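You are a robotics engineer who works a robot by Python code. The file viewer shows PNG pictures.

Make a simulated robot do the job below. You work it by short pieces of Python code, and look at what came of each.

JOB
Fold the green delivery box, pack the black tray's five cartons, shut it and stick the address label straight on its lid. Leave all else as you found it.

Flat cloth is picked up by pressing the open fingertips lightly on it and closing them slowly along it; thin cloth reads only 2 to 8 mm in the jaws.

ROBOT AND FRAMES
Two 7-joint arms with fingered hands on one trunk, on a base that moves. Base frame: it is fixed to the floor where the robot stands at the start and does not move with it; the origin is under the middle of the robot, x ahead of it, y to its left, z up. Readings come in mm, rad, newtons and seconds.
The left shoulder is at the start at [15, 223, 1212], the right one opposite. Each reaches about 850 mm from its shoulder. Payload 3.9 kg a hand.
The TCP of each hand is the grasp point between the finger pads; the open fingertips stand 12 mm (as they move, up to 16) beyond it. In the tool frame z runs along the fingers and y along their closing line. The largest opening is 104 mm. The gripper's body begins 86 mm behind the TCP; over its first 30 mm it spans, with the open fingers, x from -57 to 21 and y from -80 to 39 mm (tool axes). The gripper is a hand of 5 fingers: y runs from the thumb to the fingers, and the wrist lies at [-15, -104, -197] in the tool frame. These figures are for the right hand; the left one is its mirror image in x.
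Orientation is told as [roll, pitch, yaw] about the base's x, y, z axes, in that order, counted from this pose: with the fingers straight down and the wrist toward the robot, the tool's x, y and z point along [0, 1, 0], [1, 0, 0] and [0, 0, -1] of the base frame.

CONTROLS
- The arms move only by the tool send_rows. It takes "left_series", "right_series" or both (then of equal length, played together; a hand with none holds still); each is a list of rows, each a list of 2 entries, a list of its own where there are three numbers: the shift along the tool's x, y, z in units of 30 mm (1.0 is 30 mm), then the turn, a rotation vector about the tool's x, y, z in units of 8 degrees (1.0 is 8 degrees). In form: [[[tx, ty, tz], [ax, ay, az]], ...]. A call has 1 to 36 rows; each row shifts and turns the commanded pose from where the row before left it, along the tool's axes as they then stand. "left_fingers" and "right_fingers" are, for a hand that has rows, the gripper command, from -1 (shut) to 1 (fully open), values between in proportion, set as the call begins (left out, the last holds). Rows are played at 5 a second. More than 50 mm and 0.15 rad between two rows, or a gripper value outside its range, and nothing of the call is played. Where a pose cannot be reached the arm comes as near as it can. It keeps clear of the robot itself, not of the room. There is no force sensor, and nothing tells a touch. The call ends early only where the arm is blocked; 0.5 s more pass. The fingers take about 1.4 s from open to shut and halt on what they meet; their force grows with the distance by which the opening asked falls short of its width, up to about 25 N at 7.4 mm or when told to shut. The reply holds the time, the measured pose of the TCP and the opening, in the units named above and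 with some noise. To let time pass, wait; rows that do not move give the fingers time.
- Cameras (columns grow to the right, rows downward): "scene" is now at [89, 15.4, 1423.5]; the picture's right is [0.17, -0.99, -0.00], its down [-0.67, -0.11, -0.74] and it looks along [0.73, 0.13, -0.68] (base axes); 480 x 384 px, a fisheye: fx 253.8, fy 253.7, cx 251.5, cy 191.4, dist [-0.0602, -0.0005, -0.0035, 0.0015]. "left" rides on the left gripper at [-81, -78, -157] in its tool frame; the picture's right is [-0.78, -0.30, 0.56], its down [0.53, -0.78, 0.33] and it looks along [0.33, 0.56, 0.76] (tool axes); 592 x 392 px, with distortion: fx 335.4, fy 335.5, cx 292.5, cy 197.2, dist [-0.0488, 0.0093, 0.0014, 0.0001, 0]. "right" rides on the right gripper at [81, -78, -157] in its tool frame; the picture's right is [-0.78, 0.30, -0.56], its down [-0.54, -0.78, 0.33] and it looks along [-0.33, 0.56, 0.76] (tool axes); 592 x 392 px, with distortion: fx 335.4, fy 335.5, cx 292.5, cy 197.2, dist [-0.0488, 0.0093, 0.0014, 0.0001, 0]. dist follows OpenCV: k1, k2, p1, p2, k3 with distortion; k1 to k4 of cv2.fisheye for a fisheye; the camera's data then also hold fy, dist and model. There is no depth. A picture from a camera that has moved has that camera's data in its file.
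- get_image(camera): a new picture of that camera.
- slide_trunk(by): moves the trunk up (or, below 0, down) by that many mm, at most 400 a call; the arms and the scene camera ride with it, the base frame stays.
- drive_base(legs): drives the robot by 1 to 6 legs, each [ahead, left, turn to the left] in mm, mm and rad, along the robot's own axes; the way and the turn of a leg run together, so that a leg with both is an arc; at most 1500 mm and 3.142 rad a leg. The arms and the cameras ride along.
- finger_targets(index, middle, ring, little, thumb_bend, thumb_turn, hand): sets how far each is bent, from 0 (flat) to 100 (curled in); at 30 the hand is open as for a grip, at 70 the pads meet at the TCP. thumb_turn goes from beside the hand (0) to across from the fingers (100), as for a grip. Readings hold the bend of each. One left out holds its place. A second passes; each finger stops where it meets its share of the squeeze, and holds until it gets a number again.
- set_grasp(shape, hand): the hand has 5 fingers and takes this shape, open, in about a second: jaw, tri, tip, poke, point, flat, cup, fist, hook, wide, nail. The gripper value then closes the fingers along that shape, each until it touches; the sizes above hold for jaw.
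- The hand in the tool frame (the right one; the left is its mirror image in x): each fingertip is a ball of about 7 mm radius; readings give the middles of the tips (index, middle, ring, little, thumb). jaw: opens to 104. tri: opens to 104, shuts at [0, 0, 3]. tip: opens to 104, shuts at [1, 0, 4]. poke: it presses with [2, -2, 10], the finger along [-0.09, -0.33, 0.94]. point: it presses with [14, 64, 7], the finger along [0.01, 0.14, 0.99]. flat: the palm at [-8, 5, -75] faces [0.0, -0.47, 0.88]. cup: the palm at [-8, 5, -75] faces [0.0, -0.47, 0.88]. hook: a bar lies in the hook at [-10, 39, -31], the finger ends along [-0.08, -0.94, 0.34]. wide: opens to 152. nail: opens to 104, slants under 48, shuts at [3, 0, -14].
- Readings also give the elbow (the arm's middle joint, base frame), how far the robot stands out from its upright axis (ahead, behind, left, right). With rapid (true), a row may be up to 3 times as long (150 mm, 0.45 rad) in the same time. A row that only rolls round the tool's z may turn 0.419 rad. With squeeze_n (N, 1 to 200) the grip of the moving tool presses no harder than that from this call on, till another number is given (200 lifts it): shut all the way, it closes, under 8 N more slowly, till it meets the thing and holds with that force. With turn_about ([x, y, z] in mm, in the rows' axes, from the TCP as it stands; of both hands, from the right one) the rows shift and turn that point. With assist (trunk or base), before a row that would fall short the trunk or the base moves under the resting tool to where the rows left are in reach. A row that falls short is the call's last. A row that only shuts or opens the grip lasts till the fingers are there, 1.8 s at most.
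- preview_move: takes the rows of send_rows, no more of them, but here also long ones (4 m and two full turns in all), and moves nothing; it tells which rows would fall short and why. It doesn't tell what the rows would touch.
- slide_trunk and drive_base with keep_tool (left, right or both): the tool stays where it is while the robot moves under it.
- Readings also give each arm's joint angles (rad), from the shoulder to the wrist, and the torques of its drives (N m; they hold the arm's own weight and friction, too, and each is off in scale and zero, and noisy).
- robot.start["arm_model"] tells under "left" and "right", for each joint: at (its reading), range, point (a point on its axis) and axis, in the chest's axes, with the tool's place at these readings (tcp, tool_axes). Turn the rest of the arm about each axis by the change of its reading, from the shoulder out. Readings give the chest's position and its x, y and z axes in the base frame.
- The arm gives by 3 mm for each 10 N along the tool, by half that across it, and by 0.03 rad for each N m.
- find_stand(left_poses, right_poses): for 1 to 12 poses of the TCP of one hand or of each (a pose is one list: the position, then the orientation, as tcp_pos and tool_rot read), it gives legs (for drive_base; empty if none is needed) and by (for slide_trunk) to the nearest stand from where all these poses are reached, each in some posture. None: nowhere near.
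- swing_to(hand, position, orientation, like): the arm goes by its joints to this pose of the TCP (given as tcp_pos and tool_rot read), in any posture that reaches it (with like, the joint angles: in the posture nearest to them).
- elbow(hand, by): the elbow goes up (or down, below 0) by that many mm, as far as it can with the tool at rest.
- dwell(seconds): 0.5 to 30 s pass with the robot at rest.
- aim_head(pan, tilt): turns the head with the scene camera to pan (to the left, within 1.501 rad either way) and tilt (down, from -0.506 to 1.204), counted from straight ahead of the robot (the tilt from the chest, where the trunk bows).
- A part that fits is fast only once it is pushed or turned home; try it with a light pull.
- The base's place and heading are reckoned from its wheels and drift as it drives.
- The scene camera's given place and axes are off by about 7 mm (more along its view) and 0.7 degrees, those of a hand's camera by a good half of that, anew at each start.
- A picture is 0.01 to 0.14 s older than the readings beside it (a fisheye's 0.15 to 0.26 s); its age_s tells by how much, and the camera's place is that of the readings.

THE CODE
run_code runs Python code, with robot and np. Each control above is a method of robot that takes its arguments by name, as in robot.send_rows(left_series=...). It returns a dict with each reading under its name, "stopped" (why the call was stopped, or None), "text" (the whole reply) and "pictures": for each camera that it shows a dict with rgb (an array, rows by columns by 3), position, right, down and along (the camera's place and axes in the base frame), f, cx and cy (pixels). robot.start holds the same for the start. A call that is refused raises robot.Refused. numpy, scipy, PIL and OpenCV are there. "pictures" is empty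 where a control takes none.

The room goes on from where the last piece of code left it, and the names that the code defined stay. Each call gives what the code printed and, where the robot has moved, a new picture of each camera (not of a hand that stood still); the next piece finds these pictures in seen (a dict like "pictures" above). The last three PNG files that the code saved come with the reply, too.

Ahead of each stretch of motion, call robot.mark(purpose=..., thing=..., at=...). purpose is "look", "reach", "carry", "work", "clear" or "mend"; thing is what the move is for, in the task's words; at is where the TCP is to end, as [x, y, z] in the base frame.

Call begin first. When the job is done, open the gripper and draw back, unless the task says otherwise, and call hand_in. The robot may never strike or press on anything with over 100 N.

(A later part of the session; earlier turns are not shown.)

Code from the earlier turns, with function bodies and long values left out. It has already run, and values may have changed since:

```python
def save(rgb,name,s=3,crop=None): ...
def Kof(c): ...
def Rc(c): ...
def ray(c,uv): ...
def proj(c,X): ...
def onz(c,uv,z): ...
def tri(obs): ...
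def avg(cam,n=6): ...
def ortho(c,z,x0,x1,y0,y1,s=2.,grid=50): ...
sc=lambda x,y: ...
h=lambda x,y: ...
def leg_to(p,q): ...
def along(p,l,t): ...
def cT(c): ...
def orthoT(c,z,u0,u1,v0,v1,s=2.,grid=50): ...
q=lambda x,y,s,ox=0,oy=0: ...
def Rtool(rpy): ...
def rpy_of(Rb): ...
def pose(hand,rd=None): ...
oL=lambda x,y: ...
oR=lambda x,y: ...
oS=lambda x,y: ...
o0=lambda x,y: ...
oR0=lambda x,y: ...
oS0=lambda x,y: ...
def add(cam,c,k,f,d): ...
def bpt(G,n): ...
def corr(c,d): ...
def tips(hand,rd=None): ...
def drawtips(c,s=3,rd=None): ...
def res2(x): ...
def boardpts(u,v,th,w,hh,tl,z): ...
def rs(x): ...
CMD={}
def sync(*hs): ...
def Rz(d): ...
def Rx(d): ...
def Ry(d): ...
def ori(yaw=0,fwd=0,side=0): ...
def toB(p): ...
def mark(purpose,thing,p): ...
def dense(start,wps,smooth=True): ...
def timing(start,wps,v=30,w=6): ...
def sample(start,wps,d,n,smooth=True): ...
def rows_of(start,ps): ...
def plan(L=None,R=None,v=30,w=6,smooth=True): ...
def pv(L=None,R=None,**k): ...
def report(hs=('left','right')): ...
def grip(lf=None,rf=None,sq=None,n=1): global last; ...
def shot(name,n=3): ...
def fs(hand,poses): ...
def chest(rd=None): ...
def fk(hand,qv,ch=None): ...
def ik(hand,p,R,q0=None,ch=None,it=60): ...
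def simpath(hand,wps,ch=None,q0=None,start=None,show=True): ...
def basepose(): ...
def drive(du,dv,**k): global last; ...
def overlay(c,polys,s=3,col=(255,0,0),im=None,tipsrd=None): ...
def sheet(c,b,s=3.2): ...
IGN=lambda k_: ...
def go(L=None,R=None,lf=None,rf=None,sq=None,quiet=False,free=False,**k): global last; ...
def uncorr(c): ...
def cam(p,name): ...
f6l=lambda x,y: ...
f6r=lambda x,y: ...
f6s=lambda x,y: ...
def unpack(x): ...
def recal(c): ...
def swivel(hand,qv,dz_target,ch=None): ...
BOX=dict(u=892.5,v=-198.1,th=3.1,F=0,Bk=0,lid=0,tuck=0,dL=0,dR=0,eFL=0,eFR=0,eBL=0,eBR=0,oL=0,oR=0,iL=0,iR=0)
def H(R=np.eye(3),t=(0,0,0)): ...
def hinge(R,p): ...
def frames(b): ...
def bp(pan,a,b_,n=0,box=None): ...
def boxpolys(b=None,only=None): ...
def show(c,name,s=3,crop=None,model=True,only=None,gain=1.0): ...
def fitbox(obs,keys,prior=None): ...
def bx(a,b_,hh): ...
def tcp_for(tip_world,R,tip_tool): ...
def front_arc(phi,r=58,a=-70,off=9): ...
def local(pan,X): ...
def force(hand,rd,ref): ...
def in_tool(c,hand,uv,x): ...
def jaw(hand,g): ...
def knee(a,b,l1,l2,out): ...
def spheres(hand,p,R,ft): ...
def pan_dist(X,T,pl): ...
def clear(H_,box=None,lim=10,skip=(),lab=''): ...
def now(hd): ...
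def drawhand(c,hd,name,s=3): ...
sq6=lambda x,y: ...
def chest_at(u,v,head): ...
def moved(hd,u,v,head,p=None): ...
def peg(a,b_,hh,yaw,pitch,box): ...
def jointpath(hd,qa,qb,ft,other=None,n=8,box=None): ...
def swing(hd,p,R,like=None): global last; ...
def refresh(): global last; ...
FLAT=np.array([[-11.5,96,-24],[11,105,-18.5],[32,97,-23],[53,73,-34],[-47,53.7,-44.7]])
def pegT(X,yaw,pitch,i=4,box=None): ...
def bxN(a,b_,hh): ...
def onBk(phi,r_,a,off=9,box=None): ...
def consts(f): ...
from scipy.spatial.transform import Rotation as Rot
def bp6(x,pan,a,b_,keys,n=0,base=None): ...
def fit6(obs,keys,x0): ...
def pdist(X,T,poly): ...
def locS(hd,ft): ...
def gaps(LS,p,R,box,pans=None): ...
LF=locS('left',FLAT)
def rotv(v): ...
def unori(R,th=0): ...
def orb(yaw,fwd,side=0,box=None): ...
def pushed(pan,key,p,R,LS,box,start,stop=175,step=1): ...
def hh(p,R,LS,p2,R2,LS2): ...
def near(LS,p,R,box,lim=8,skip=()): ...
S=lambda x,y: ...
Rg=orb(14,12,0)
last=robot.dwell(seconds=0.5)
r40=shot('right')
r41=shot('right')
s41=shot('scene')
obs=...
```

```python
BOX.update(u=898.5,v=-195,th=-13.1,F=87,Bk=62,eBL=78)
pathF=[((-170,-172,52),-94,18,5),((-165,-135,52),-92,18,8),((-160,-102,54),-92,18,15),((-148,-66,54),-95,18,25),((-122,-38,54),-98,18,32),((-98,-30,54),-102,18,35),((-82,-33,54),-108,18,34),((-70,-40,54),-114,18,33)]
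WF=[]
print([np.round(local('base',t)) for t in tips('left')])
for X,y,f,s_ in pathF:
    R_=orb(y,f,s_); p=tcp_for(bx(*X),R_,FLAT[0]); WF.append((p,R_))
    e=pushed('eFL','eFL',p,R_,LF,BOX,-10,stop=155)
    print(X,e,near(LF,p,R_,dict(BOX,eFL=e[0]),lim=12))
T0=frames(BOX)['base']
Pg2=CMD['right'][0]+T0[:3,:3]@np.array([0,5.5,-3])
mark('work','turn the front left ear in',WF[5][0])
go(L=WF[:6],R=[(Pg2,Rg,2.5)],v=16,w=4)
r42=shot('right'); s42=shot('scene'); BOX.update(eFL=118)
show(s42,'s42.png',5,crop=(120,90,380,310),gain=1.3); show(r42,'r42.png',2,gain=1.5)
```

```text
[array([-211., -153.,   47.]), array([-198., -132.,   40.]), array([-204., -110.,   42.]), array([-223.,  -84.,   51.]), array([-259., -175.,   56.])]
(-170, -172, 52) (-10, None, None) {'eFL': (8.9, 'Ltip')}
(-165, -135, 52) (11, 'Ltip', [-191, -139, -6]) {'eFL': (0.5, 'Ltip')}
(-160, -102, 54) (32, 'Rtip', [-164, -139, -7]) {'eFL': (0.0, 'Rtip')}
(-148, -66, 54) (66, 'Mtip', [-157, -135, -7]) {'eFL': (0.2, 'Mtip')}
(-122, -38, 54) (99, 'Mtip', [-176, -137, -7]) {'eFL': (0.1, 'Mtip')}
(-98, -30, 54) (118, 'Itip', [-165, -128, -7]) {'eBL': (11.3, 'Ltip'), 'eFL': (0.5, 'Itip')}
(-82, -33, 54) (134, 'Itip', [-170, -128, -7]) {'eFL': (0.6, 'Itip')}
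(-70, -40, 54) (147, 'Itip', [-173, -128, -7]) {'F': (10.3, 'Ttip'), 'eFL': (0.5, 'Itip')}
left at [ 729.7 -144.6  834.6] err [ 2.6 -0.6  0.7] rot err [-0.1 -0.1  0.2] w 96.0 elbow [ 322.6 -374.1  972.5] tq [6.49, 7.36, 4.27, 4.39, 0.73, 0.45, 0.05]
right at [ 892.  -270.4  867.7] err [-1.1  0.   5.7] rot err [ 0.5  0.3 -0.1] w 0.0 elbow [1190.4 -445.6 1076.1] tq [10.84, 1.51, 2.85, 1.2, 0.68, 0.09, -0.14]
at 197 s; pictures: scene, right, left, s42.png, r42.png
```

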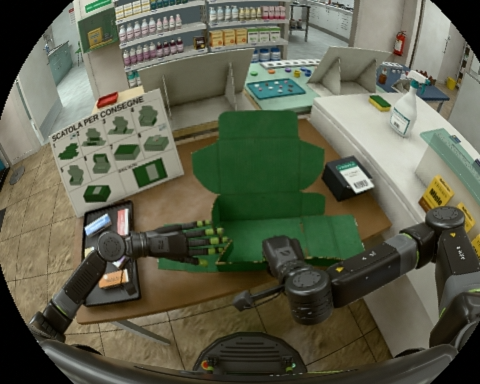

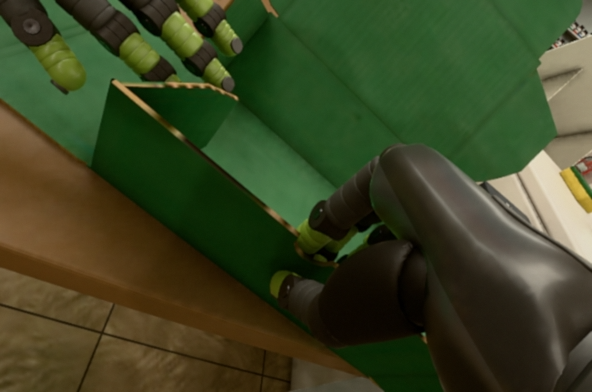

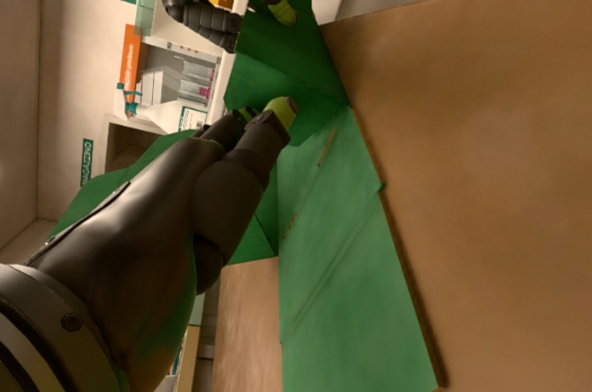

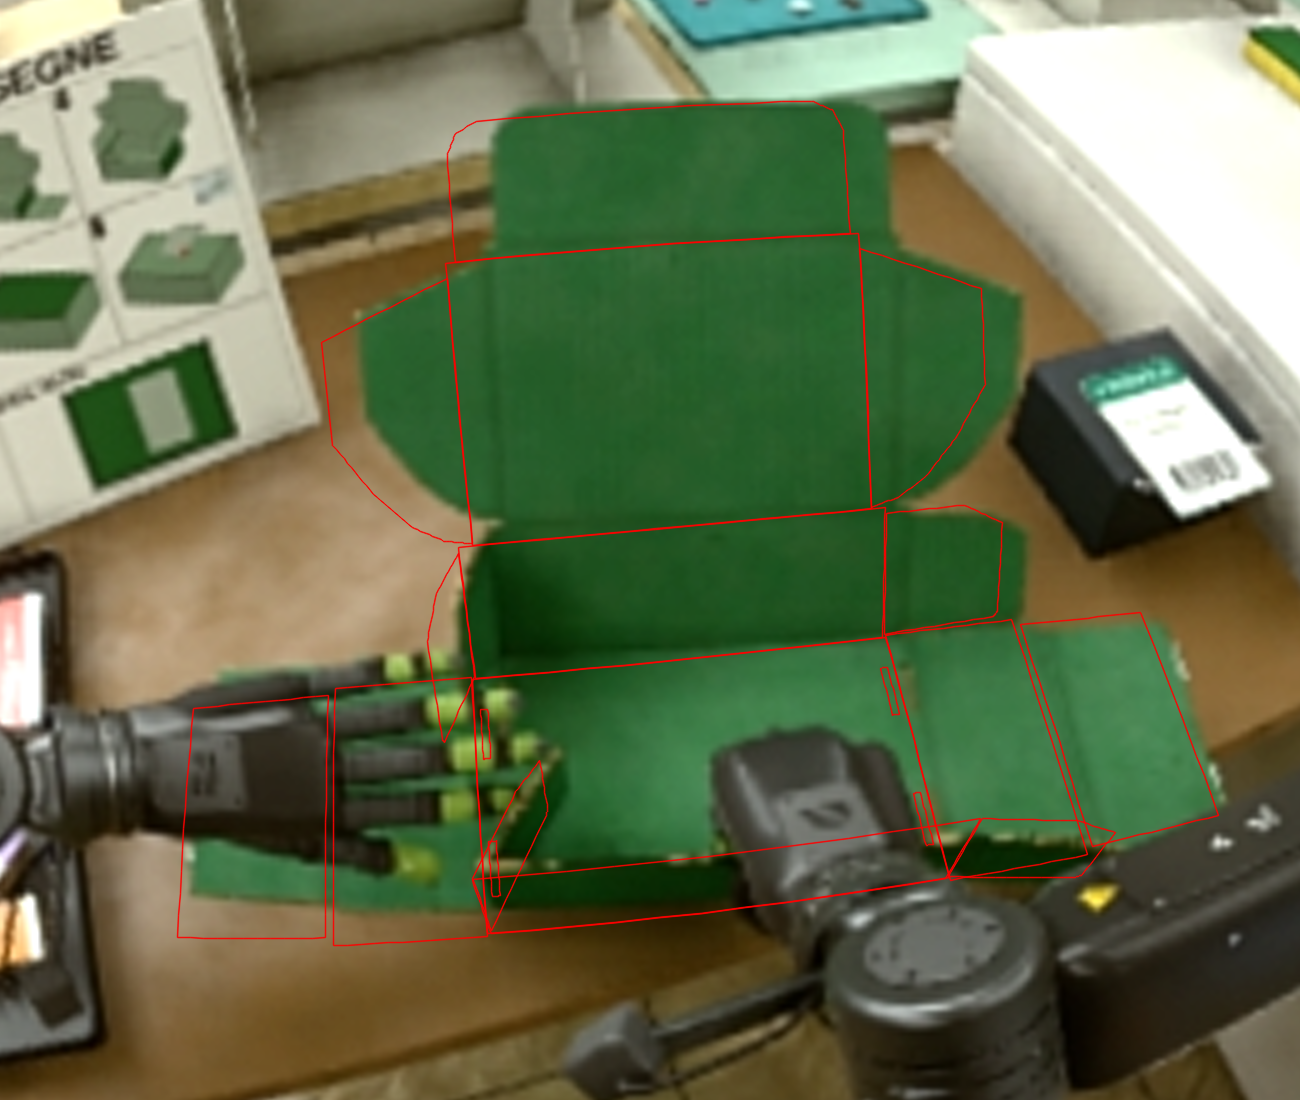

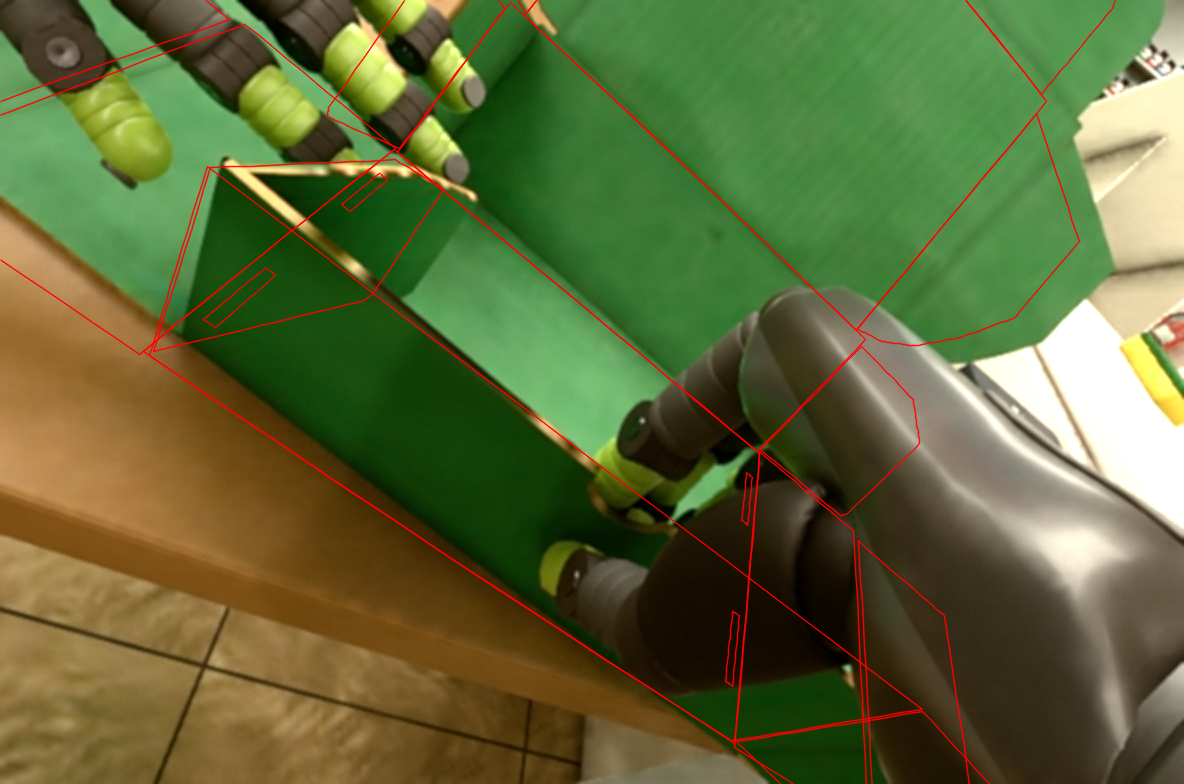

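```python
l42=shot('left')
obs=[(r42,'F',-114.5,-152,q(226,159,2)),(r42,'F',-114.5,-76,q(184,334,2)),(r42,'lid',-106.8,155,q(556,34,2)),(r42,'dR',174,270.4,q(1113,265,2)),(r42,'eFL',-186.5,-136.5,q(475,197,2)),(r42,'eFL',-186.5,-81,q(410,291,2)),
(s42,'iL',-278,-70.5,S(192,893)),(s42,'iL',-278,70.5,S(219,671)),(s42,'iR',278,70.5,S(1165,622)),(s42,'lid',-106.8,299,S(493,248)),(s42,'lid',106.8,299,S(897,243)),(s42,'lid',-106.8,155,S(500,517)),(s42,'base',-115,77,S(500,655)),
(l42,'F',-114.5,-76,(352,107)),(l42,'oL',-194,-77.4,(384,186)),(l42,'iL',-278,-70.5,(445,388))]
x=fit6(obs,['F','Bk','eFL'],[900,-190,822,0,0,-16,82,62,115])
fitbox(obs,['u','v','th','F','Bk','eFL'])
show(l42,'l42.png',2,gain=1.3); print([np.round(local('base',t)) for t in tips('left')])
```

```text
[ 906.8 -192.9  823.5    0.4   -0.4  -17.    82.2   62.1  120.8]
[[1.1, 1.9], [1.4, 1.3], [2.1, -0.8], [-0.4, 1.4], [1.6, -1.4], [-0.0, 0.7], [-1.2, 0.9], [-0.3, 0.4], [0.5, 0.8], [-1.7, 0.8], [0.2, -0.7], [-0.1, 1.8], [-0.7, 0.3], [-2.7, -0.6], [-0.8, -2.0], [1.9, 3.3]]
{'u': 906.3, 'v': -191.9, 'th': -16.7, 'F': 81.7, 'Bk': 64.1, 'eFL': 121.0} res [ 1.5  2.6  1.   0.9  0.4 -1.  -0.8  2.4  1.6 -1.  -0.5  0.5 -1.5  1.1 -0.8  0.7 -0.5  0.9 -2.1  1.4  0.2 -0.  -0.4  2.3 -1.1  0.5 -2.6 -0.2 -1.3 -2.5  1.1
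  3.3]
[array([-100.,  -41.,   55.]), array([-89., -21.,  67.]), array([-102.,   -4.,   80.]), array([-126.,   11.,   94.]), array([-143.,  -72.,   45.])]
at 197 s; pictures: l42.png
```

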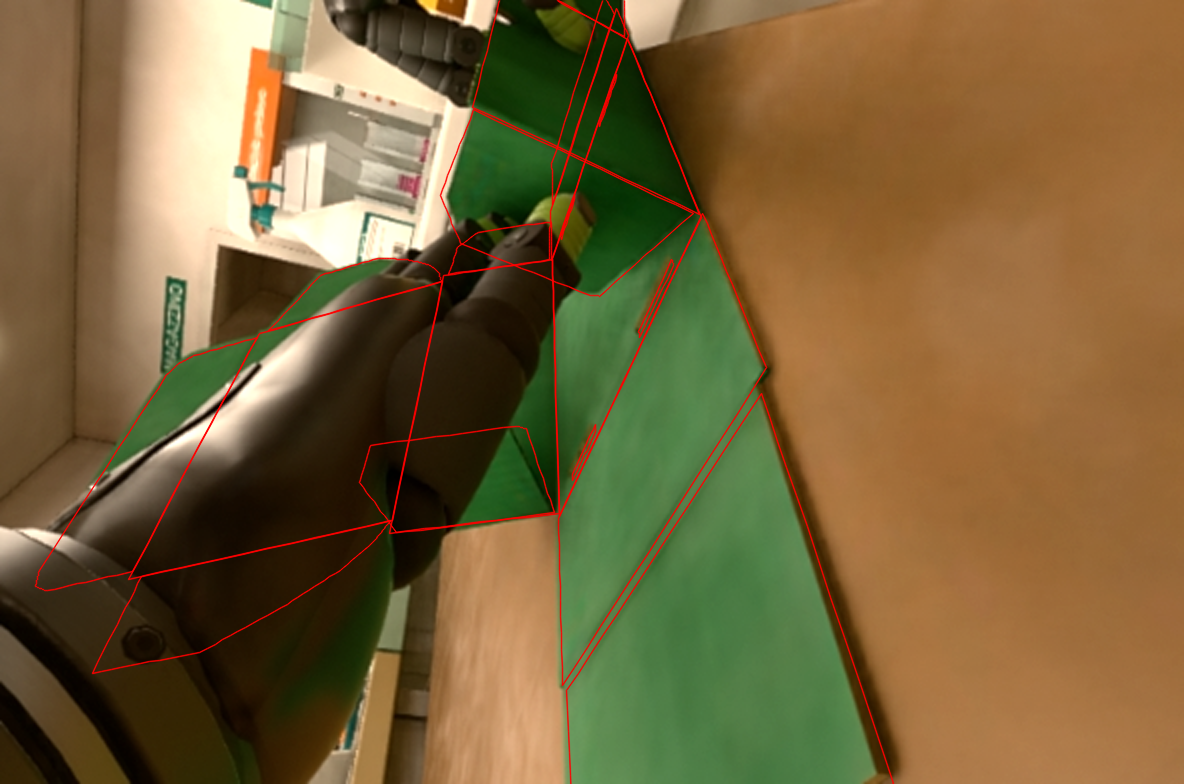

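```python
BOX.update(u=906.5,v=-192.4,th=-16.8,F=82,Bk=62.5)
WF2=[]
for X,y,f,s_ in [((-84,-40,54),-106,18,34),((-68,-46,54),-114,18,33)]:
    R_=orb(y,f,s_); p=tcp_for(bx(*X),R_,FLAT[0]); WF2.append((p,R_))
    e=pushed('eFL','eFL',p,R_,LF,BOX,100,stop=160)
    print(X,e,near(LF,p,R_,dict(BOX,eFL=e[0]),lim=12))
mark('work','turn the front left ear in',WF2[-1][0])
go(L=WF2,v=9,w=3)
r43=shot('right'); s43=shot('scene'); BOX.update(eFL=148)
show(s43,'s43.png',5,crop=(120,90,380,310),gain=1.3); show(r43,'r43.png',2,gain=1.5)
```

```text
(-84, -40, 54) (134, 'Itip', [-167, -124, -7]) {'eFL': (0.2, 'Itip')}
(-68, -46, 54) (149, 'Itip', [-174, -125, -7]) {'F': (7.1, 'Ttip'), 'eFL': (0.2, 'Itip')}
left at [ 776.8 -144.5  834.9] err [-0.3 -1.7  1.8] rot err [-0.1 -0.2  0.3] w 96.0 elbow [ 379.4 -322.7  961.9] tq [9.05, 6.84, 4.3, 4.69, 0.75, 0.24, 0.11]
at 199 s; pictures: scene, left, s43.png, r43.png
```

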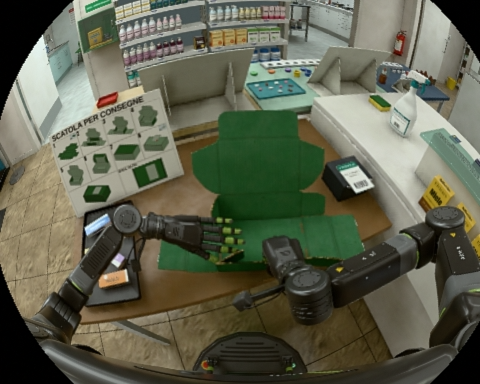

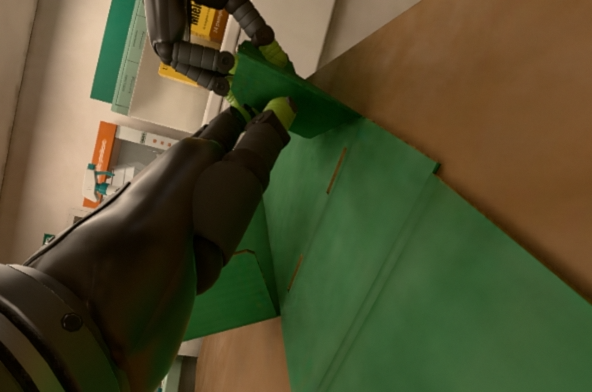

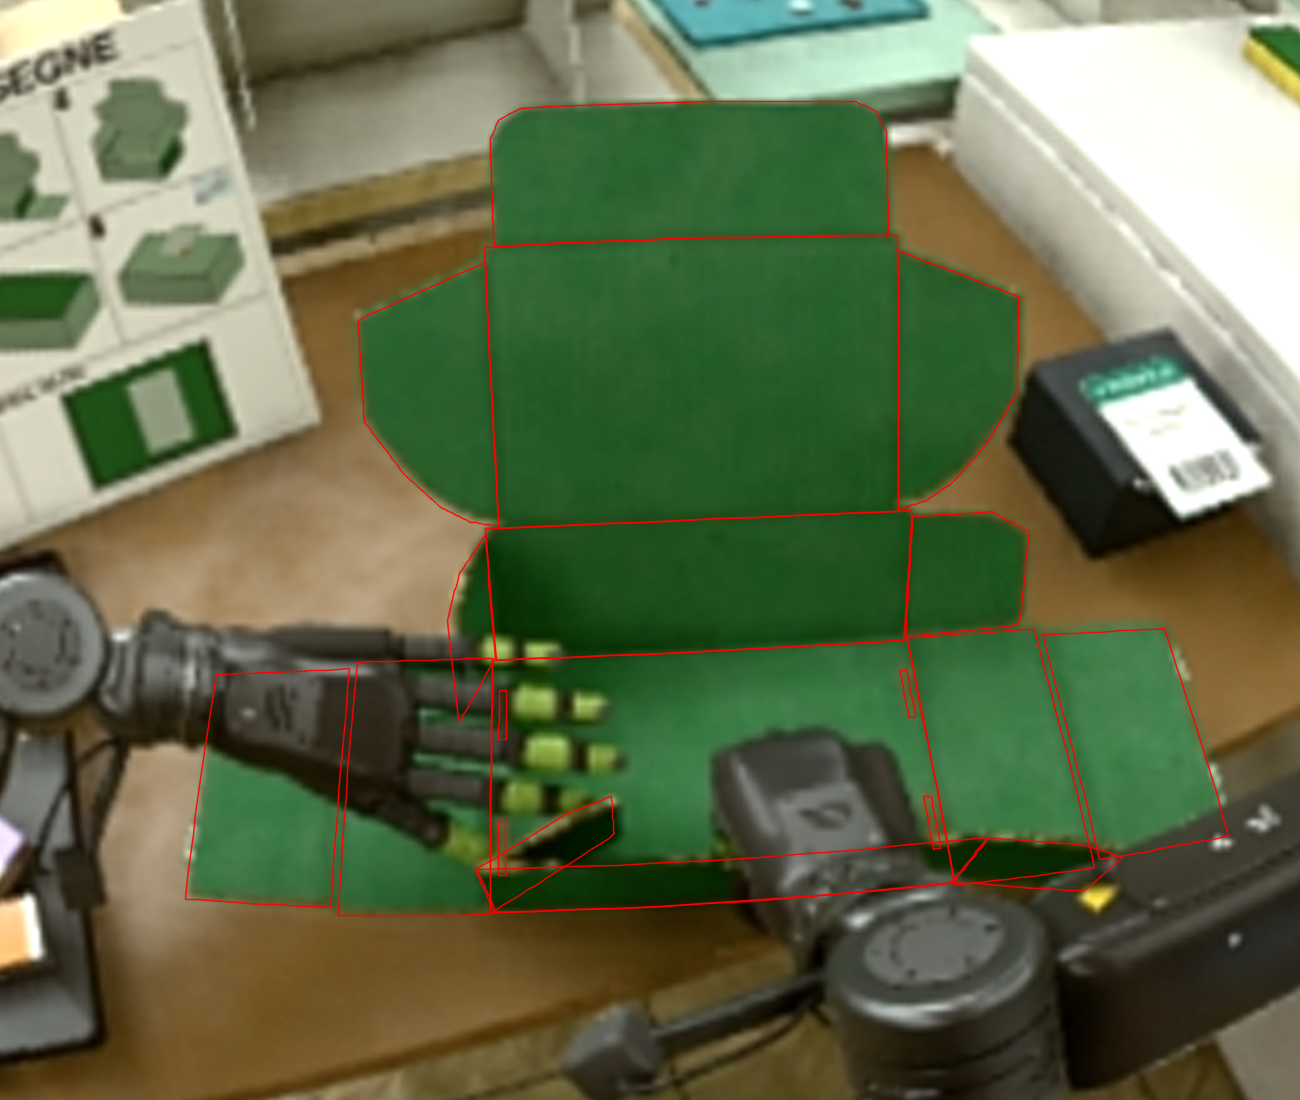

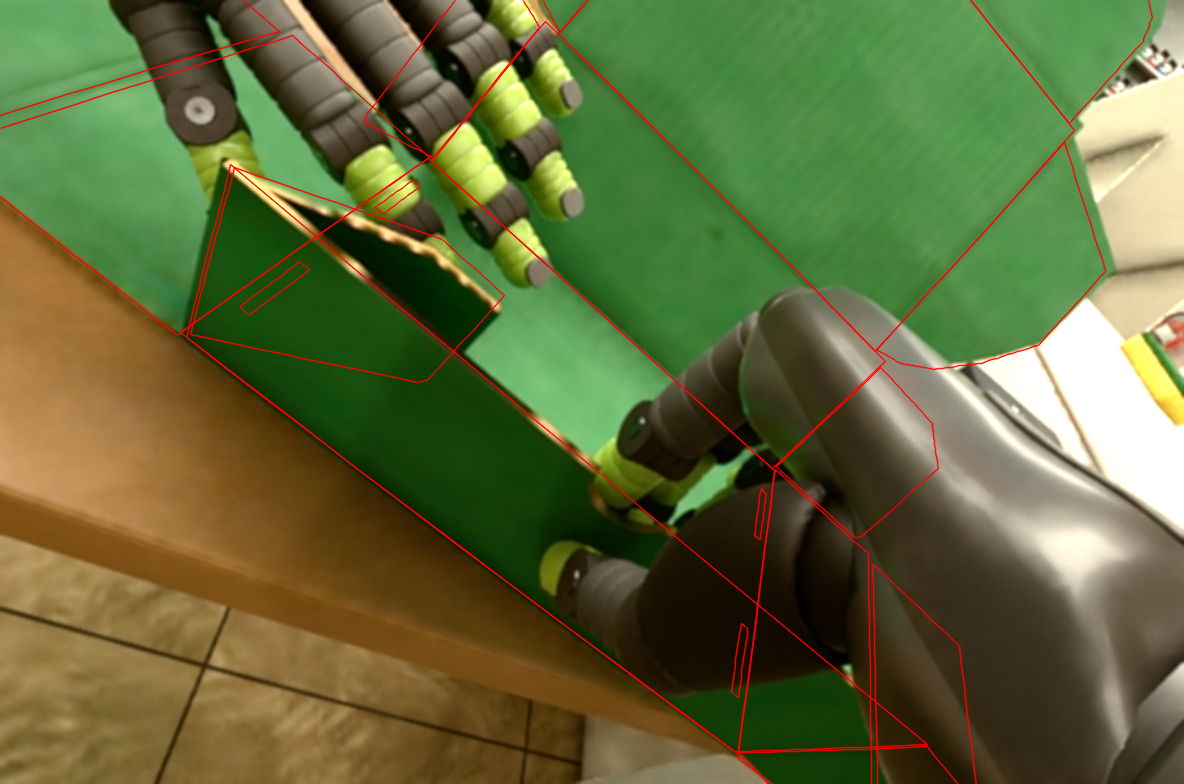

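```python
b0=dict(BOX,eFL=84,eBL=83)
WX=[]
for X,y,f,s_ in [((-104,-36,54),-104,18,33),((-150,-32,54),-98,18,25),((-225,-26,46),-92,16,10),((-292,-22,26),-90,15,0),((-305,-20,11),-90,15,0),((-205,-20,10),-90,15,0)]:
    R_=orb(y,f,s_); p=tcp_for(bx(*X),R_,FLAT[0]); WX.append((p,R_))
    print(X,near(LF,p,R_,b0,lim=20),[int(local('base',p+R_@t)[2]) for t in FLAT])
simpath('left',WX)
pR=pose('right')[0]
WR=[(pR+[0,0,22],ori(-7.5,17,7)),(pR+[0,0,50],ori(-7.5,22,14))]
simpath('right',WR)
```

```text
(-104, -36, 54) {'eBL': (11.7, 'Ltip'), 'eFL': (-8.7, 'Md')} [54, 64, 76, 88, 39]
(-150, -32, 54) {'eFL': (10.0, 'Mtip')} [54, 61, 70, 81, 44]
(-225, -26, 46) {} [46, 47, 52, 59, 48]
(-292, -22, 26) {'iL': (15.5, 'Mtip'), 'table': (18, 'Mtip'), 'tray': (4, 'Ttip')} [26, 23, 25, 29, 35]
(-305, -20, 11) {'iL': (10.9, 'Mtip'), 'table': (3, 'Mtip'), 'tray': (-8, 'Td')} [11, 8, 10, 14, 20]
(-205, -20, 10) {'oL': (-0.7, 'Mtip'), 'iL': (-0.1, 'Mtip'), 'table': (2, 'Mtip'), 'tray': (4, 'Tp')} [10, 7, 9, 13, 19]
left [ 733.4 -132.7  833.1] err 0/0 worst 0 elbow [ 340. -351.  973.] wrist [ 553. -136.  966.] q [0.16, 0.76, -0.43, 1.82, 1.68, -0.89, -1.73]
left [ 684.1 -124.9  830.3] err 0/0 worst 0 elbow [ 315. -352.  994.] wrist [ 513. -123.  974.] q [0.13, 0.86, -0.37, 1.79, 1.76, -0.94, -1.65]
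left [ 606.9 -109.8  820.7] err 0/0 worst 0 elbow [ 299. -336. 1022.] wrist [454. -78. 981.] q [0.19, 0.96, -0.37, 1.62, 1.88, -1.16, -1.59]
left [541.1 -93.  800. ] err 0/0 worst 0 elbow [ 307. -316. 1028.] wrist [400. -35. 963.] q [0.31, 0.96, -0.41, 1.33, 1.93, -1.39, -1.66]
left [529.2 -87.4 785. ] err 0/0 worst 0 elbow [ 313. -313. 1024.] wrist [388. -29. 948.] q [0.33, 0.93, -0.42, 1.24, 1.93, -1.42, -1.73]
left [ 625.  -116.3  784. ] err 0/0 worst 0 elbow [ 332. -315. 1003.] wrist [484. -58. 947.] q [0.32, 0.85, -0.49, 1.46, 1.82, -1.25, -1.5]
right [ 892.1 -270.3  889.6] err 0/0 worst 0 elbow [1208. -474. 1083.] wrist [ 910. -431. 1045.] q [1.11, 0.68, -1.86, 2.42, -0.07, -1.45, 1.74]
right [ 892.1 -270.3  917.6] err 0/0 worst 0 elbow [1227. -502. 1093.] wrist [ 932. -444. 1053.] q [1.11, 0.79, -1.86, 2.48, -0.19, -1.32, 1.8]
at 199 s; pictures: none, as the robot has not moved
```

```python
last=robot.dwell(seconds=1.0)
R_=orb(-90,15,0); WX=WX[:3]+[(tcp_for(bx(-297,-22,38),R_,FLAT[0]),R_)]
print(near(LF,*WX[-1],b0,lim=20))
mark('reach','left side flap',WX[-1][0])
go(L=WX,v=28,w=5)
r44=shot('right'); s44=shot('scene'); BOX.update(eFL=84,eBL=83)
show(r44,'r44.png',2,gain=1.5)
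WR=[(pR+[0,0,20],ori(-7.5,15,7)),(pR+[0,0,46],ori(-7.5,18,14))]
mark('carry','tip the box to lift its left side flap',WR[-1][0])
go(R=WR,v=12,w=3.5)
s45=shot('scene'); l45=shot('left'); r45=shot('right')
save(s45['rgb'],'s45.png',2.5); save(l45['rgb'],'l45.png',2)
```

```text
{'tray': (16, 'Ttip')}
left at [535.6 -92.6 813.4] err [-0.7 -1.   1.4] rot err [-0.2 -0.3  0.3] w 96.3 elbow [ 301.4 -315.6 1032.8] tq [9.47, 11.93, 5.34, 2.18, 0.97, -0.17, 0.04]
right at [ 892.  -268.4  915.3] err [-0.1  1.9  1.7] rot err [-0.1 -0.1  0. ] w 0.0 elbow [1227.3 -496.8 1098.2] tq [14.55, 1.93, 6.65, 4.12, -1.22, 0.15, 0.03]
at 204 s; pictures: scene, right, left, r44.png, s45.png, l45.png
```

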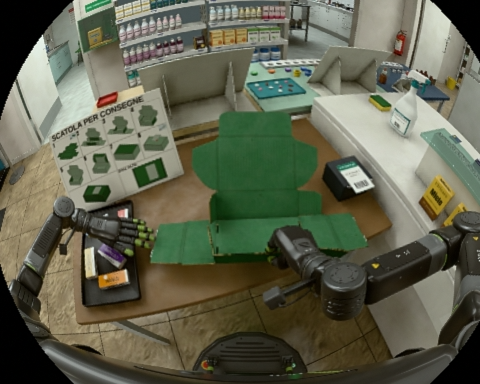

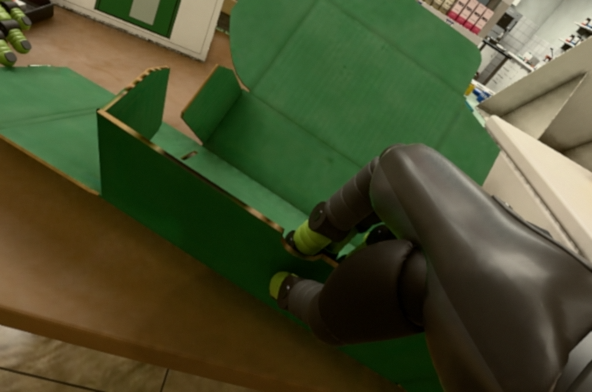

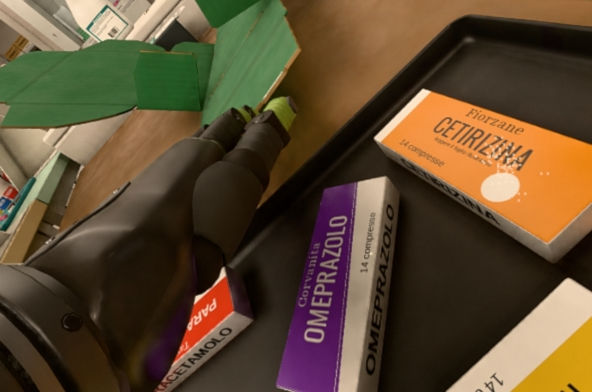

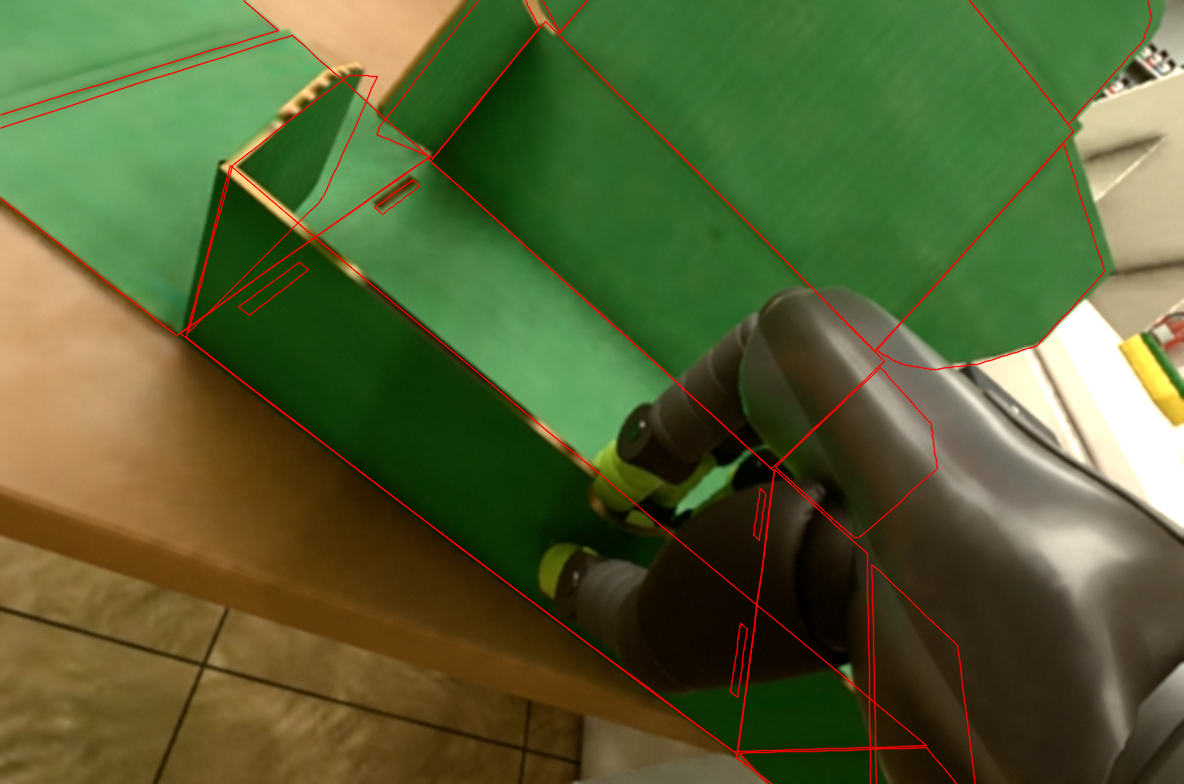

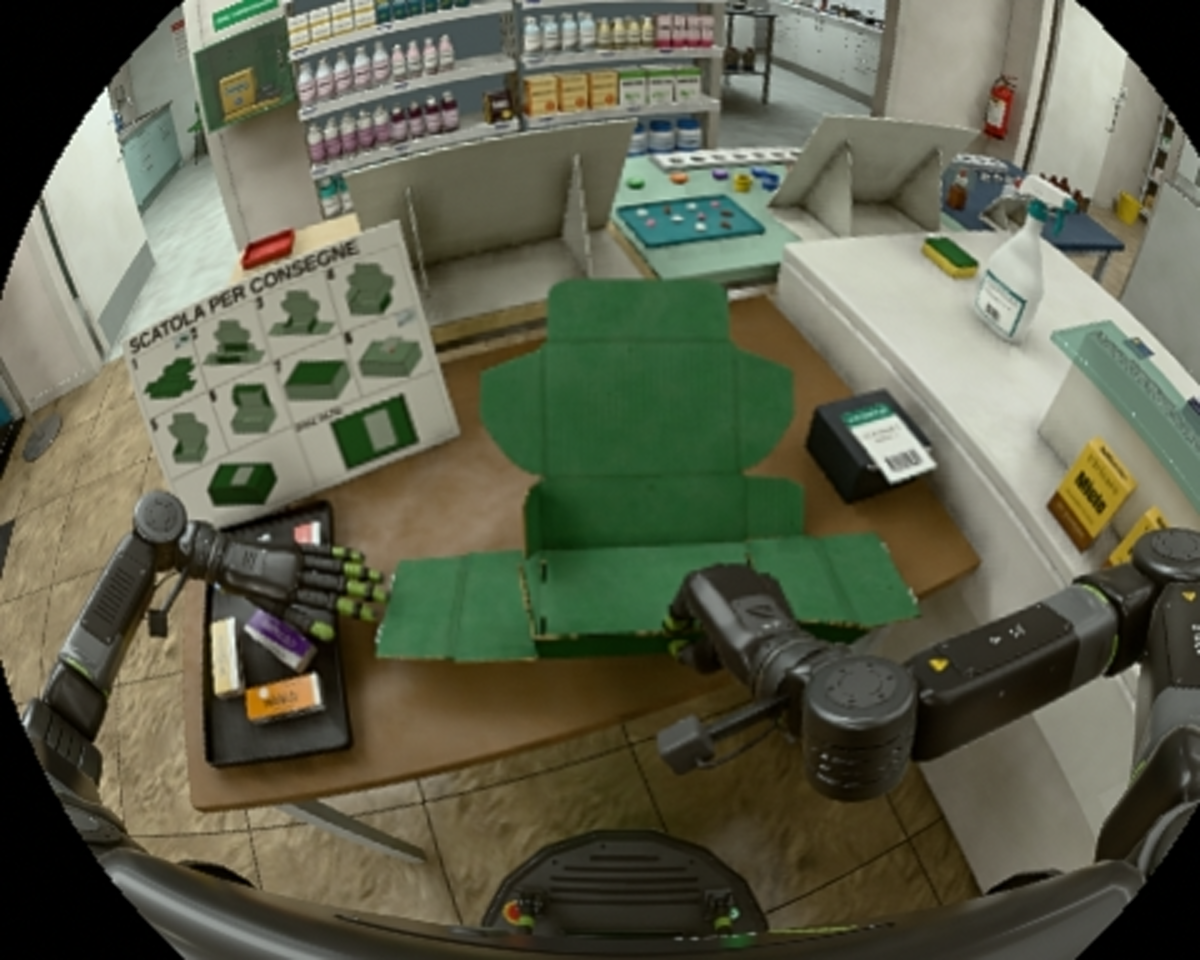

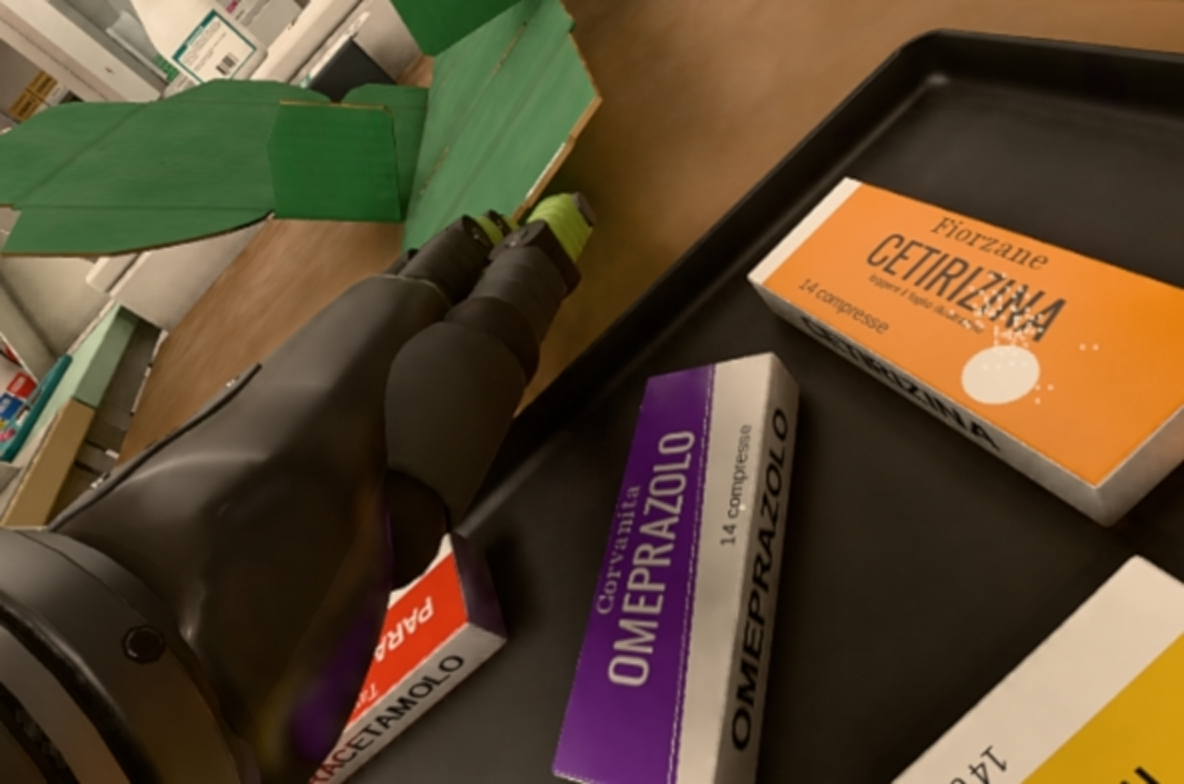

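```python
obs=[(s45,'iL',-278,-70.5,h(378,656)),(s45,'iL',-278,70.5,h(400,561)),(l45,'iL',-278,-70.5,q(598,99,2)),(s45,'iR',278,70.5,h(877,534)),(s45,'iR',278,-70.5,h(918,615)),
(s45,'lid',-106.8,299,h(546,342)),(s45,'lid',106.8,299,h(733,342)),(s45,'lid',-106.8,155,h(542,475)),(s45,'base',-115,77,h(541,550)),(l45,'base',-115,77,q(403,221,2)),(l45,'lid',-106.8,155,q(272,214,2)),
(r45,'F',-114.5,-152,(98,109)),(r45,'F',-114.5,-76,(102,195)),(r45,'lid',-106.8,155,(249,89)),(r45,'iL',-278,70.5,(67,68)),(l45,'oL',-194,-77.4,q(572,22,2))]
K=['F','Bk','oL']
x=fit6(obs,K,[905,-192,840,-10,5,-17,82,62,0])
print([np.round(bp6(x,*p,K)) for p in [('iL',-278,-70),('iL',-278,0),('iL',-278,70),('oL',-194,0),('base',-116,76),('base',116,76),('base',-116,-76),('base',116,-76),('iR',278,70)]])
print(tips('left'))
```

```text
[ 901.6 -189.4  851.2  -14.7    1.8  -15.4   63.7   59.5   -2.3]
[[-2.1, 0.8], [-1.2, 0.3], [0.5, 0.5], [-0.4, 0.1], [1.8, 1.3], [-2.3, 2.6], [-1.4, 1.1], [0.5, 1.2], [-0.7, 0.1], [0.0, 0.7], [-0.9, -1.7], [-0.3, -0.4], [1.8, 0.2], [1.1, 1.2], [-0.1, -1.1], [-0.1, 0.3]]
[array([ 616., -182.,  872.]), array([ 633., -117.,  854.]), array([651., -52., 836.]), array([ 714., -139.,  854.]), array([809., -88., 836.]), array([1032., -149.,  828.]), array([ 771., -230.,  874.]), array([ 994., -291.,  867.]), array([1187., -198.,  825.])]
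[[ 614.9 -126.6  861.5]
 [ 630.5 -108.   859.2]
 [ 628.1  -84.6  860.9]
 [ 612.6  -58.   866.7]
 [ 564.6 -142.2  872.7]]
at 204 s; pictures: none, as the robot has not moved
```

```python
BOXN=dict(BOX); BOXN.update(u=903,v=-191,th=-15.6)
R_=orb(-90,10,-12,BOXN)
WX=[(tcp_for(bxN(*X),R_,FLAT[0]),R_) for X in [(-303,-45,34),(-301,-62,20),(-247,-62,19)]]
Rm=Rot.from_euler('xyz',x[3:6],degrees=True)
for p,_ in WX:
    X=LF[0]@R_.T+p; L_=Rm.inv().apply(X-x[:3]); ins=(L_[:,0]>-282)&(abs(L_[:,1])<72)
    print({k:v for k,v in near(LF,p,R_,BOXN,lim=12).items() if k in('tray','table')},[np.round(p+R_@t).tolist() for t in FLAT], 'gap under flap',(-L_[ins,2]-LF[1][ins]-5).min() if ins.any() else None)
mark('reach','left side flap',WX[-1][0])
go(L=WX,v=14,w=4)
s46=shot('scene'); l46=shot('left')
save(s46['rgb'],'s46.png',5,crop=(120,150,380,310)); save(l46['rgb'],'l46.png',2)
```

```text
{} [[599.0, -153.0, 856.0], [615.0, -136.0, 848.0], [613.0, -113.0, 846.0], [595.0, -84.0, 848.0], [546.0, -170.0, 876.0]] gap under flap None
{'table': (5, 'Rtip'), 'tray': (1, 'Rp')} [[596.0, -170.0, 842.0], [612.0, -153.0, 834.0], [610.0, -130.0, 832.0], [593.0, -101.0, 834.0], [543.0, -187.0, 862.0]] gap under flap None
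{'table': (4, 'Rtip')} [[648.0, -184.0, 841.0], [664.0, -167.0, 833.0], [662.0, -144.0, 831.0], [645.0, -116.0, 833.0], [596.0, -201.0, 861.0]] gap under flap -10.541095348698562
left at [ 564.6 -155.8  799.3] err [ 1.2 -1.7  0.4] rot err [-0.4 -0.   0.1] w 96.3 elbow [ 298.2 -319.3 1034.7] tq [8.04, 11.65, 5.55, 3.01, 1.01, -0.02, -0.02]
at 207 s; pictures: scene, left, s46.png, l46.png
```

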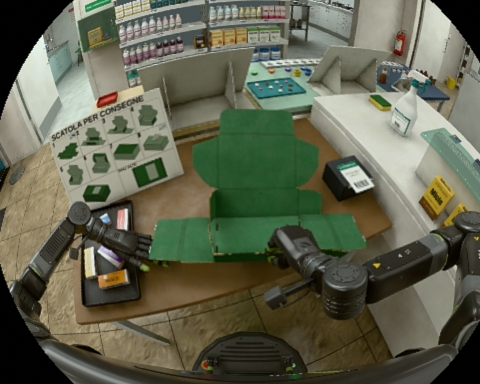

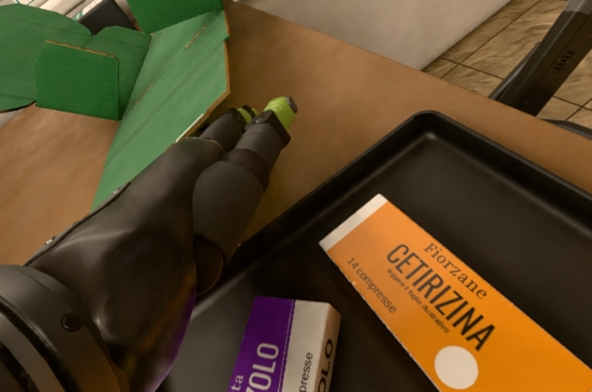

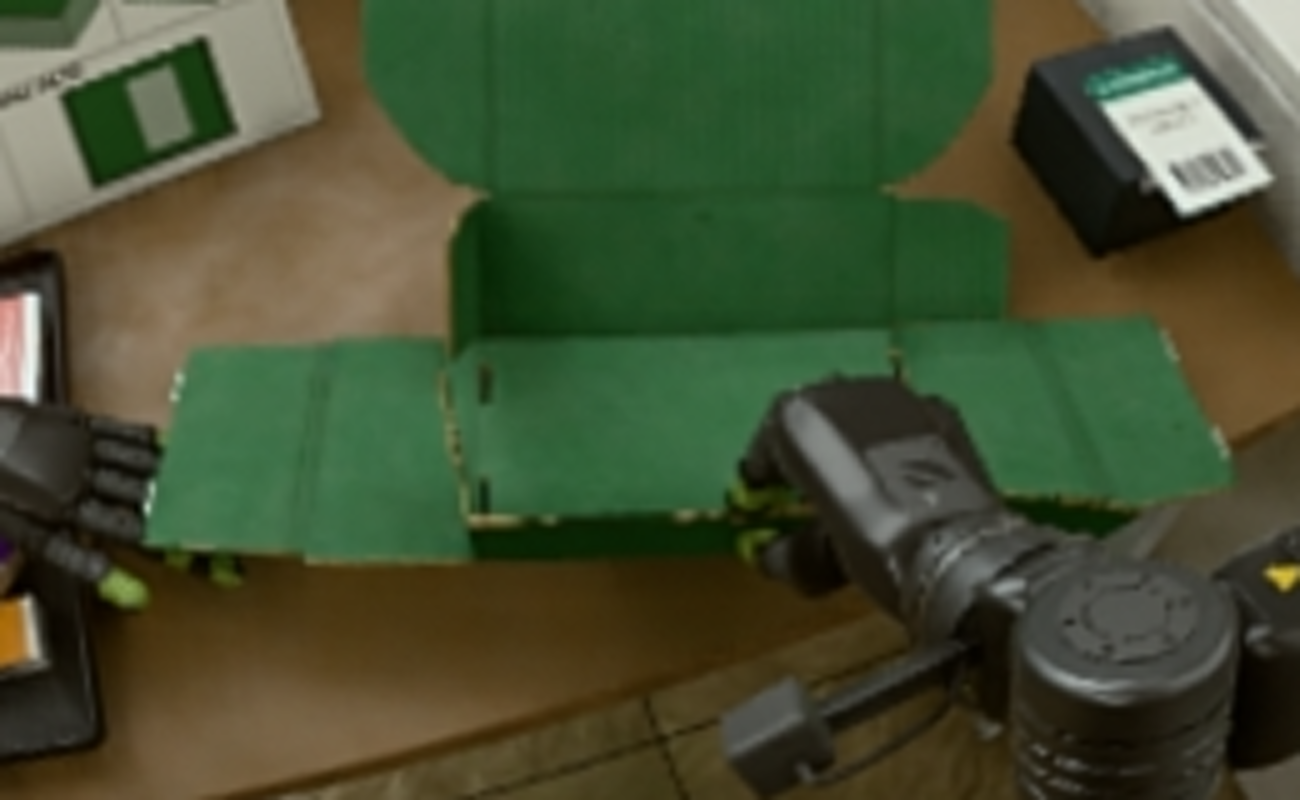

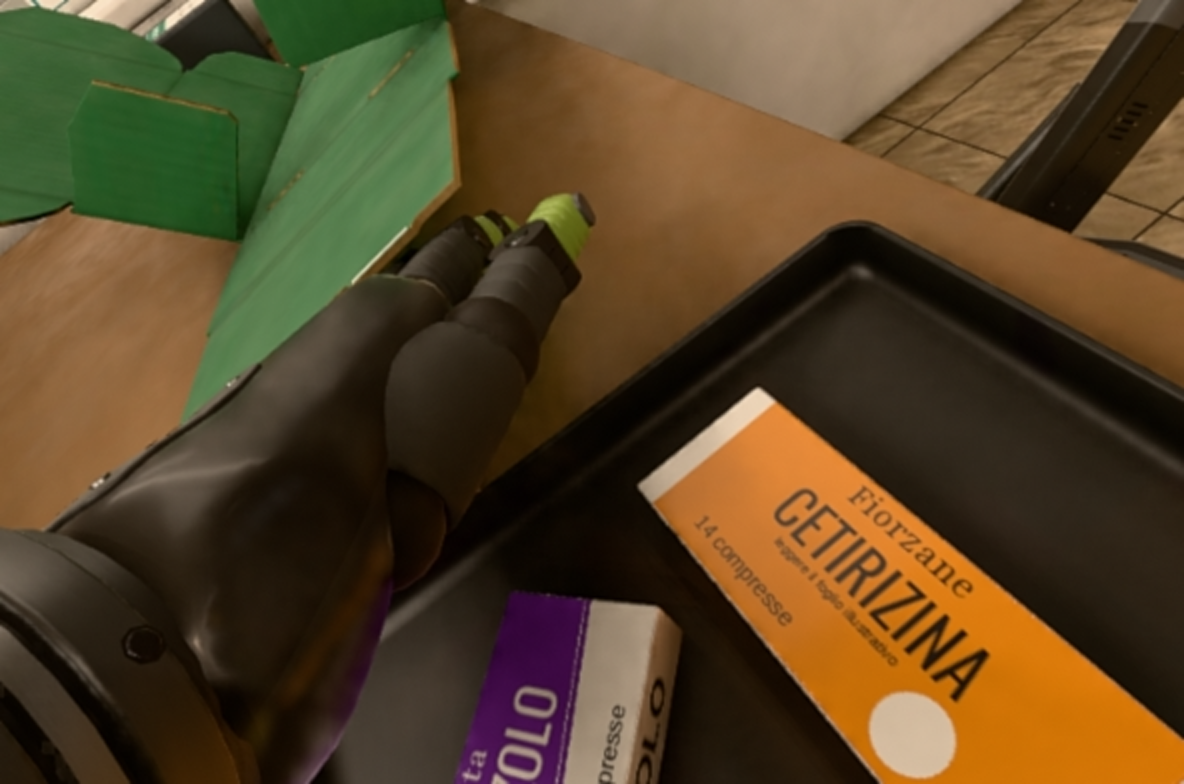

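```python
mark('carry','set the box down',pR)
go(R=[(pR+[0,0,20],ori(-7.5,13,12)),(pR+[0,0,0],ori(-7.5,9,8))],v=12,w=3.5)
s47=shot('scene'); r47=shot('right'); l47=shot('left')
BOX.update(u=903,v=-191,th=-16,F=82,oL=14,eFL=77)
show(s47,'s47.png',5,crop=(120,90,380,310),gain=1.3); show(r47,'r47.png',2,gain=1.5)
```

```text
right at [ 891.6 -271.4  868.3] err [-0.4 -1.1  0.7] rot err [ 0.2 -0.2 -0.1] w 0.0 elbow [1208.3 -470.2 1085.9] tq [13.91, 1.26, 6.23, 3.32, -0.85, -0.06, 0.0]
at 209 s; pictures: scene, right, s47.png, r47.png
```

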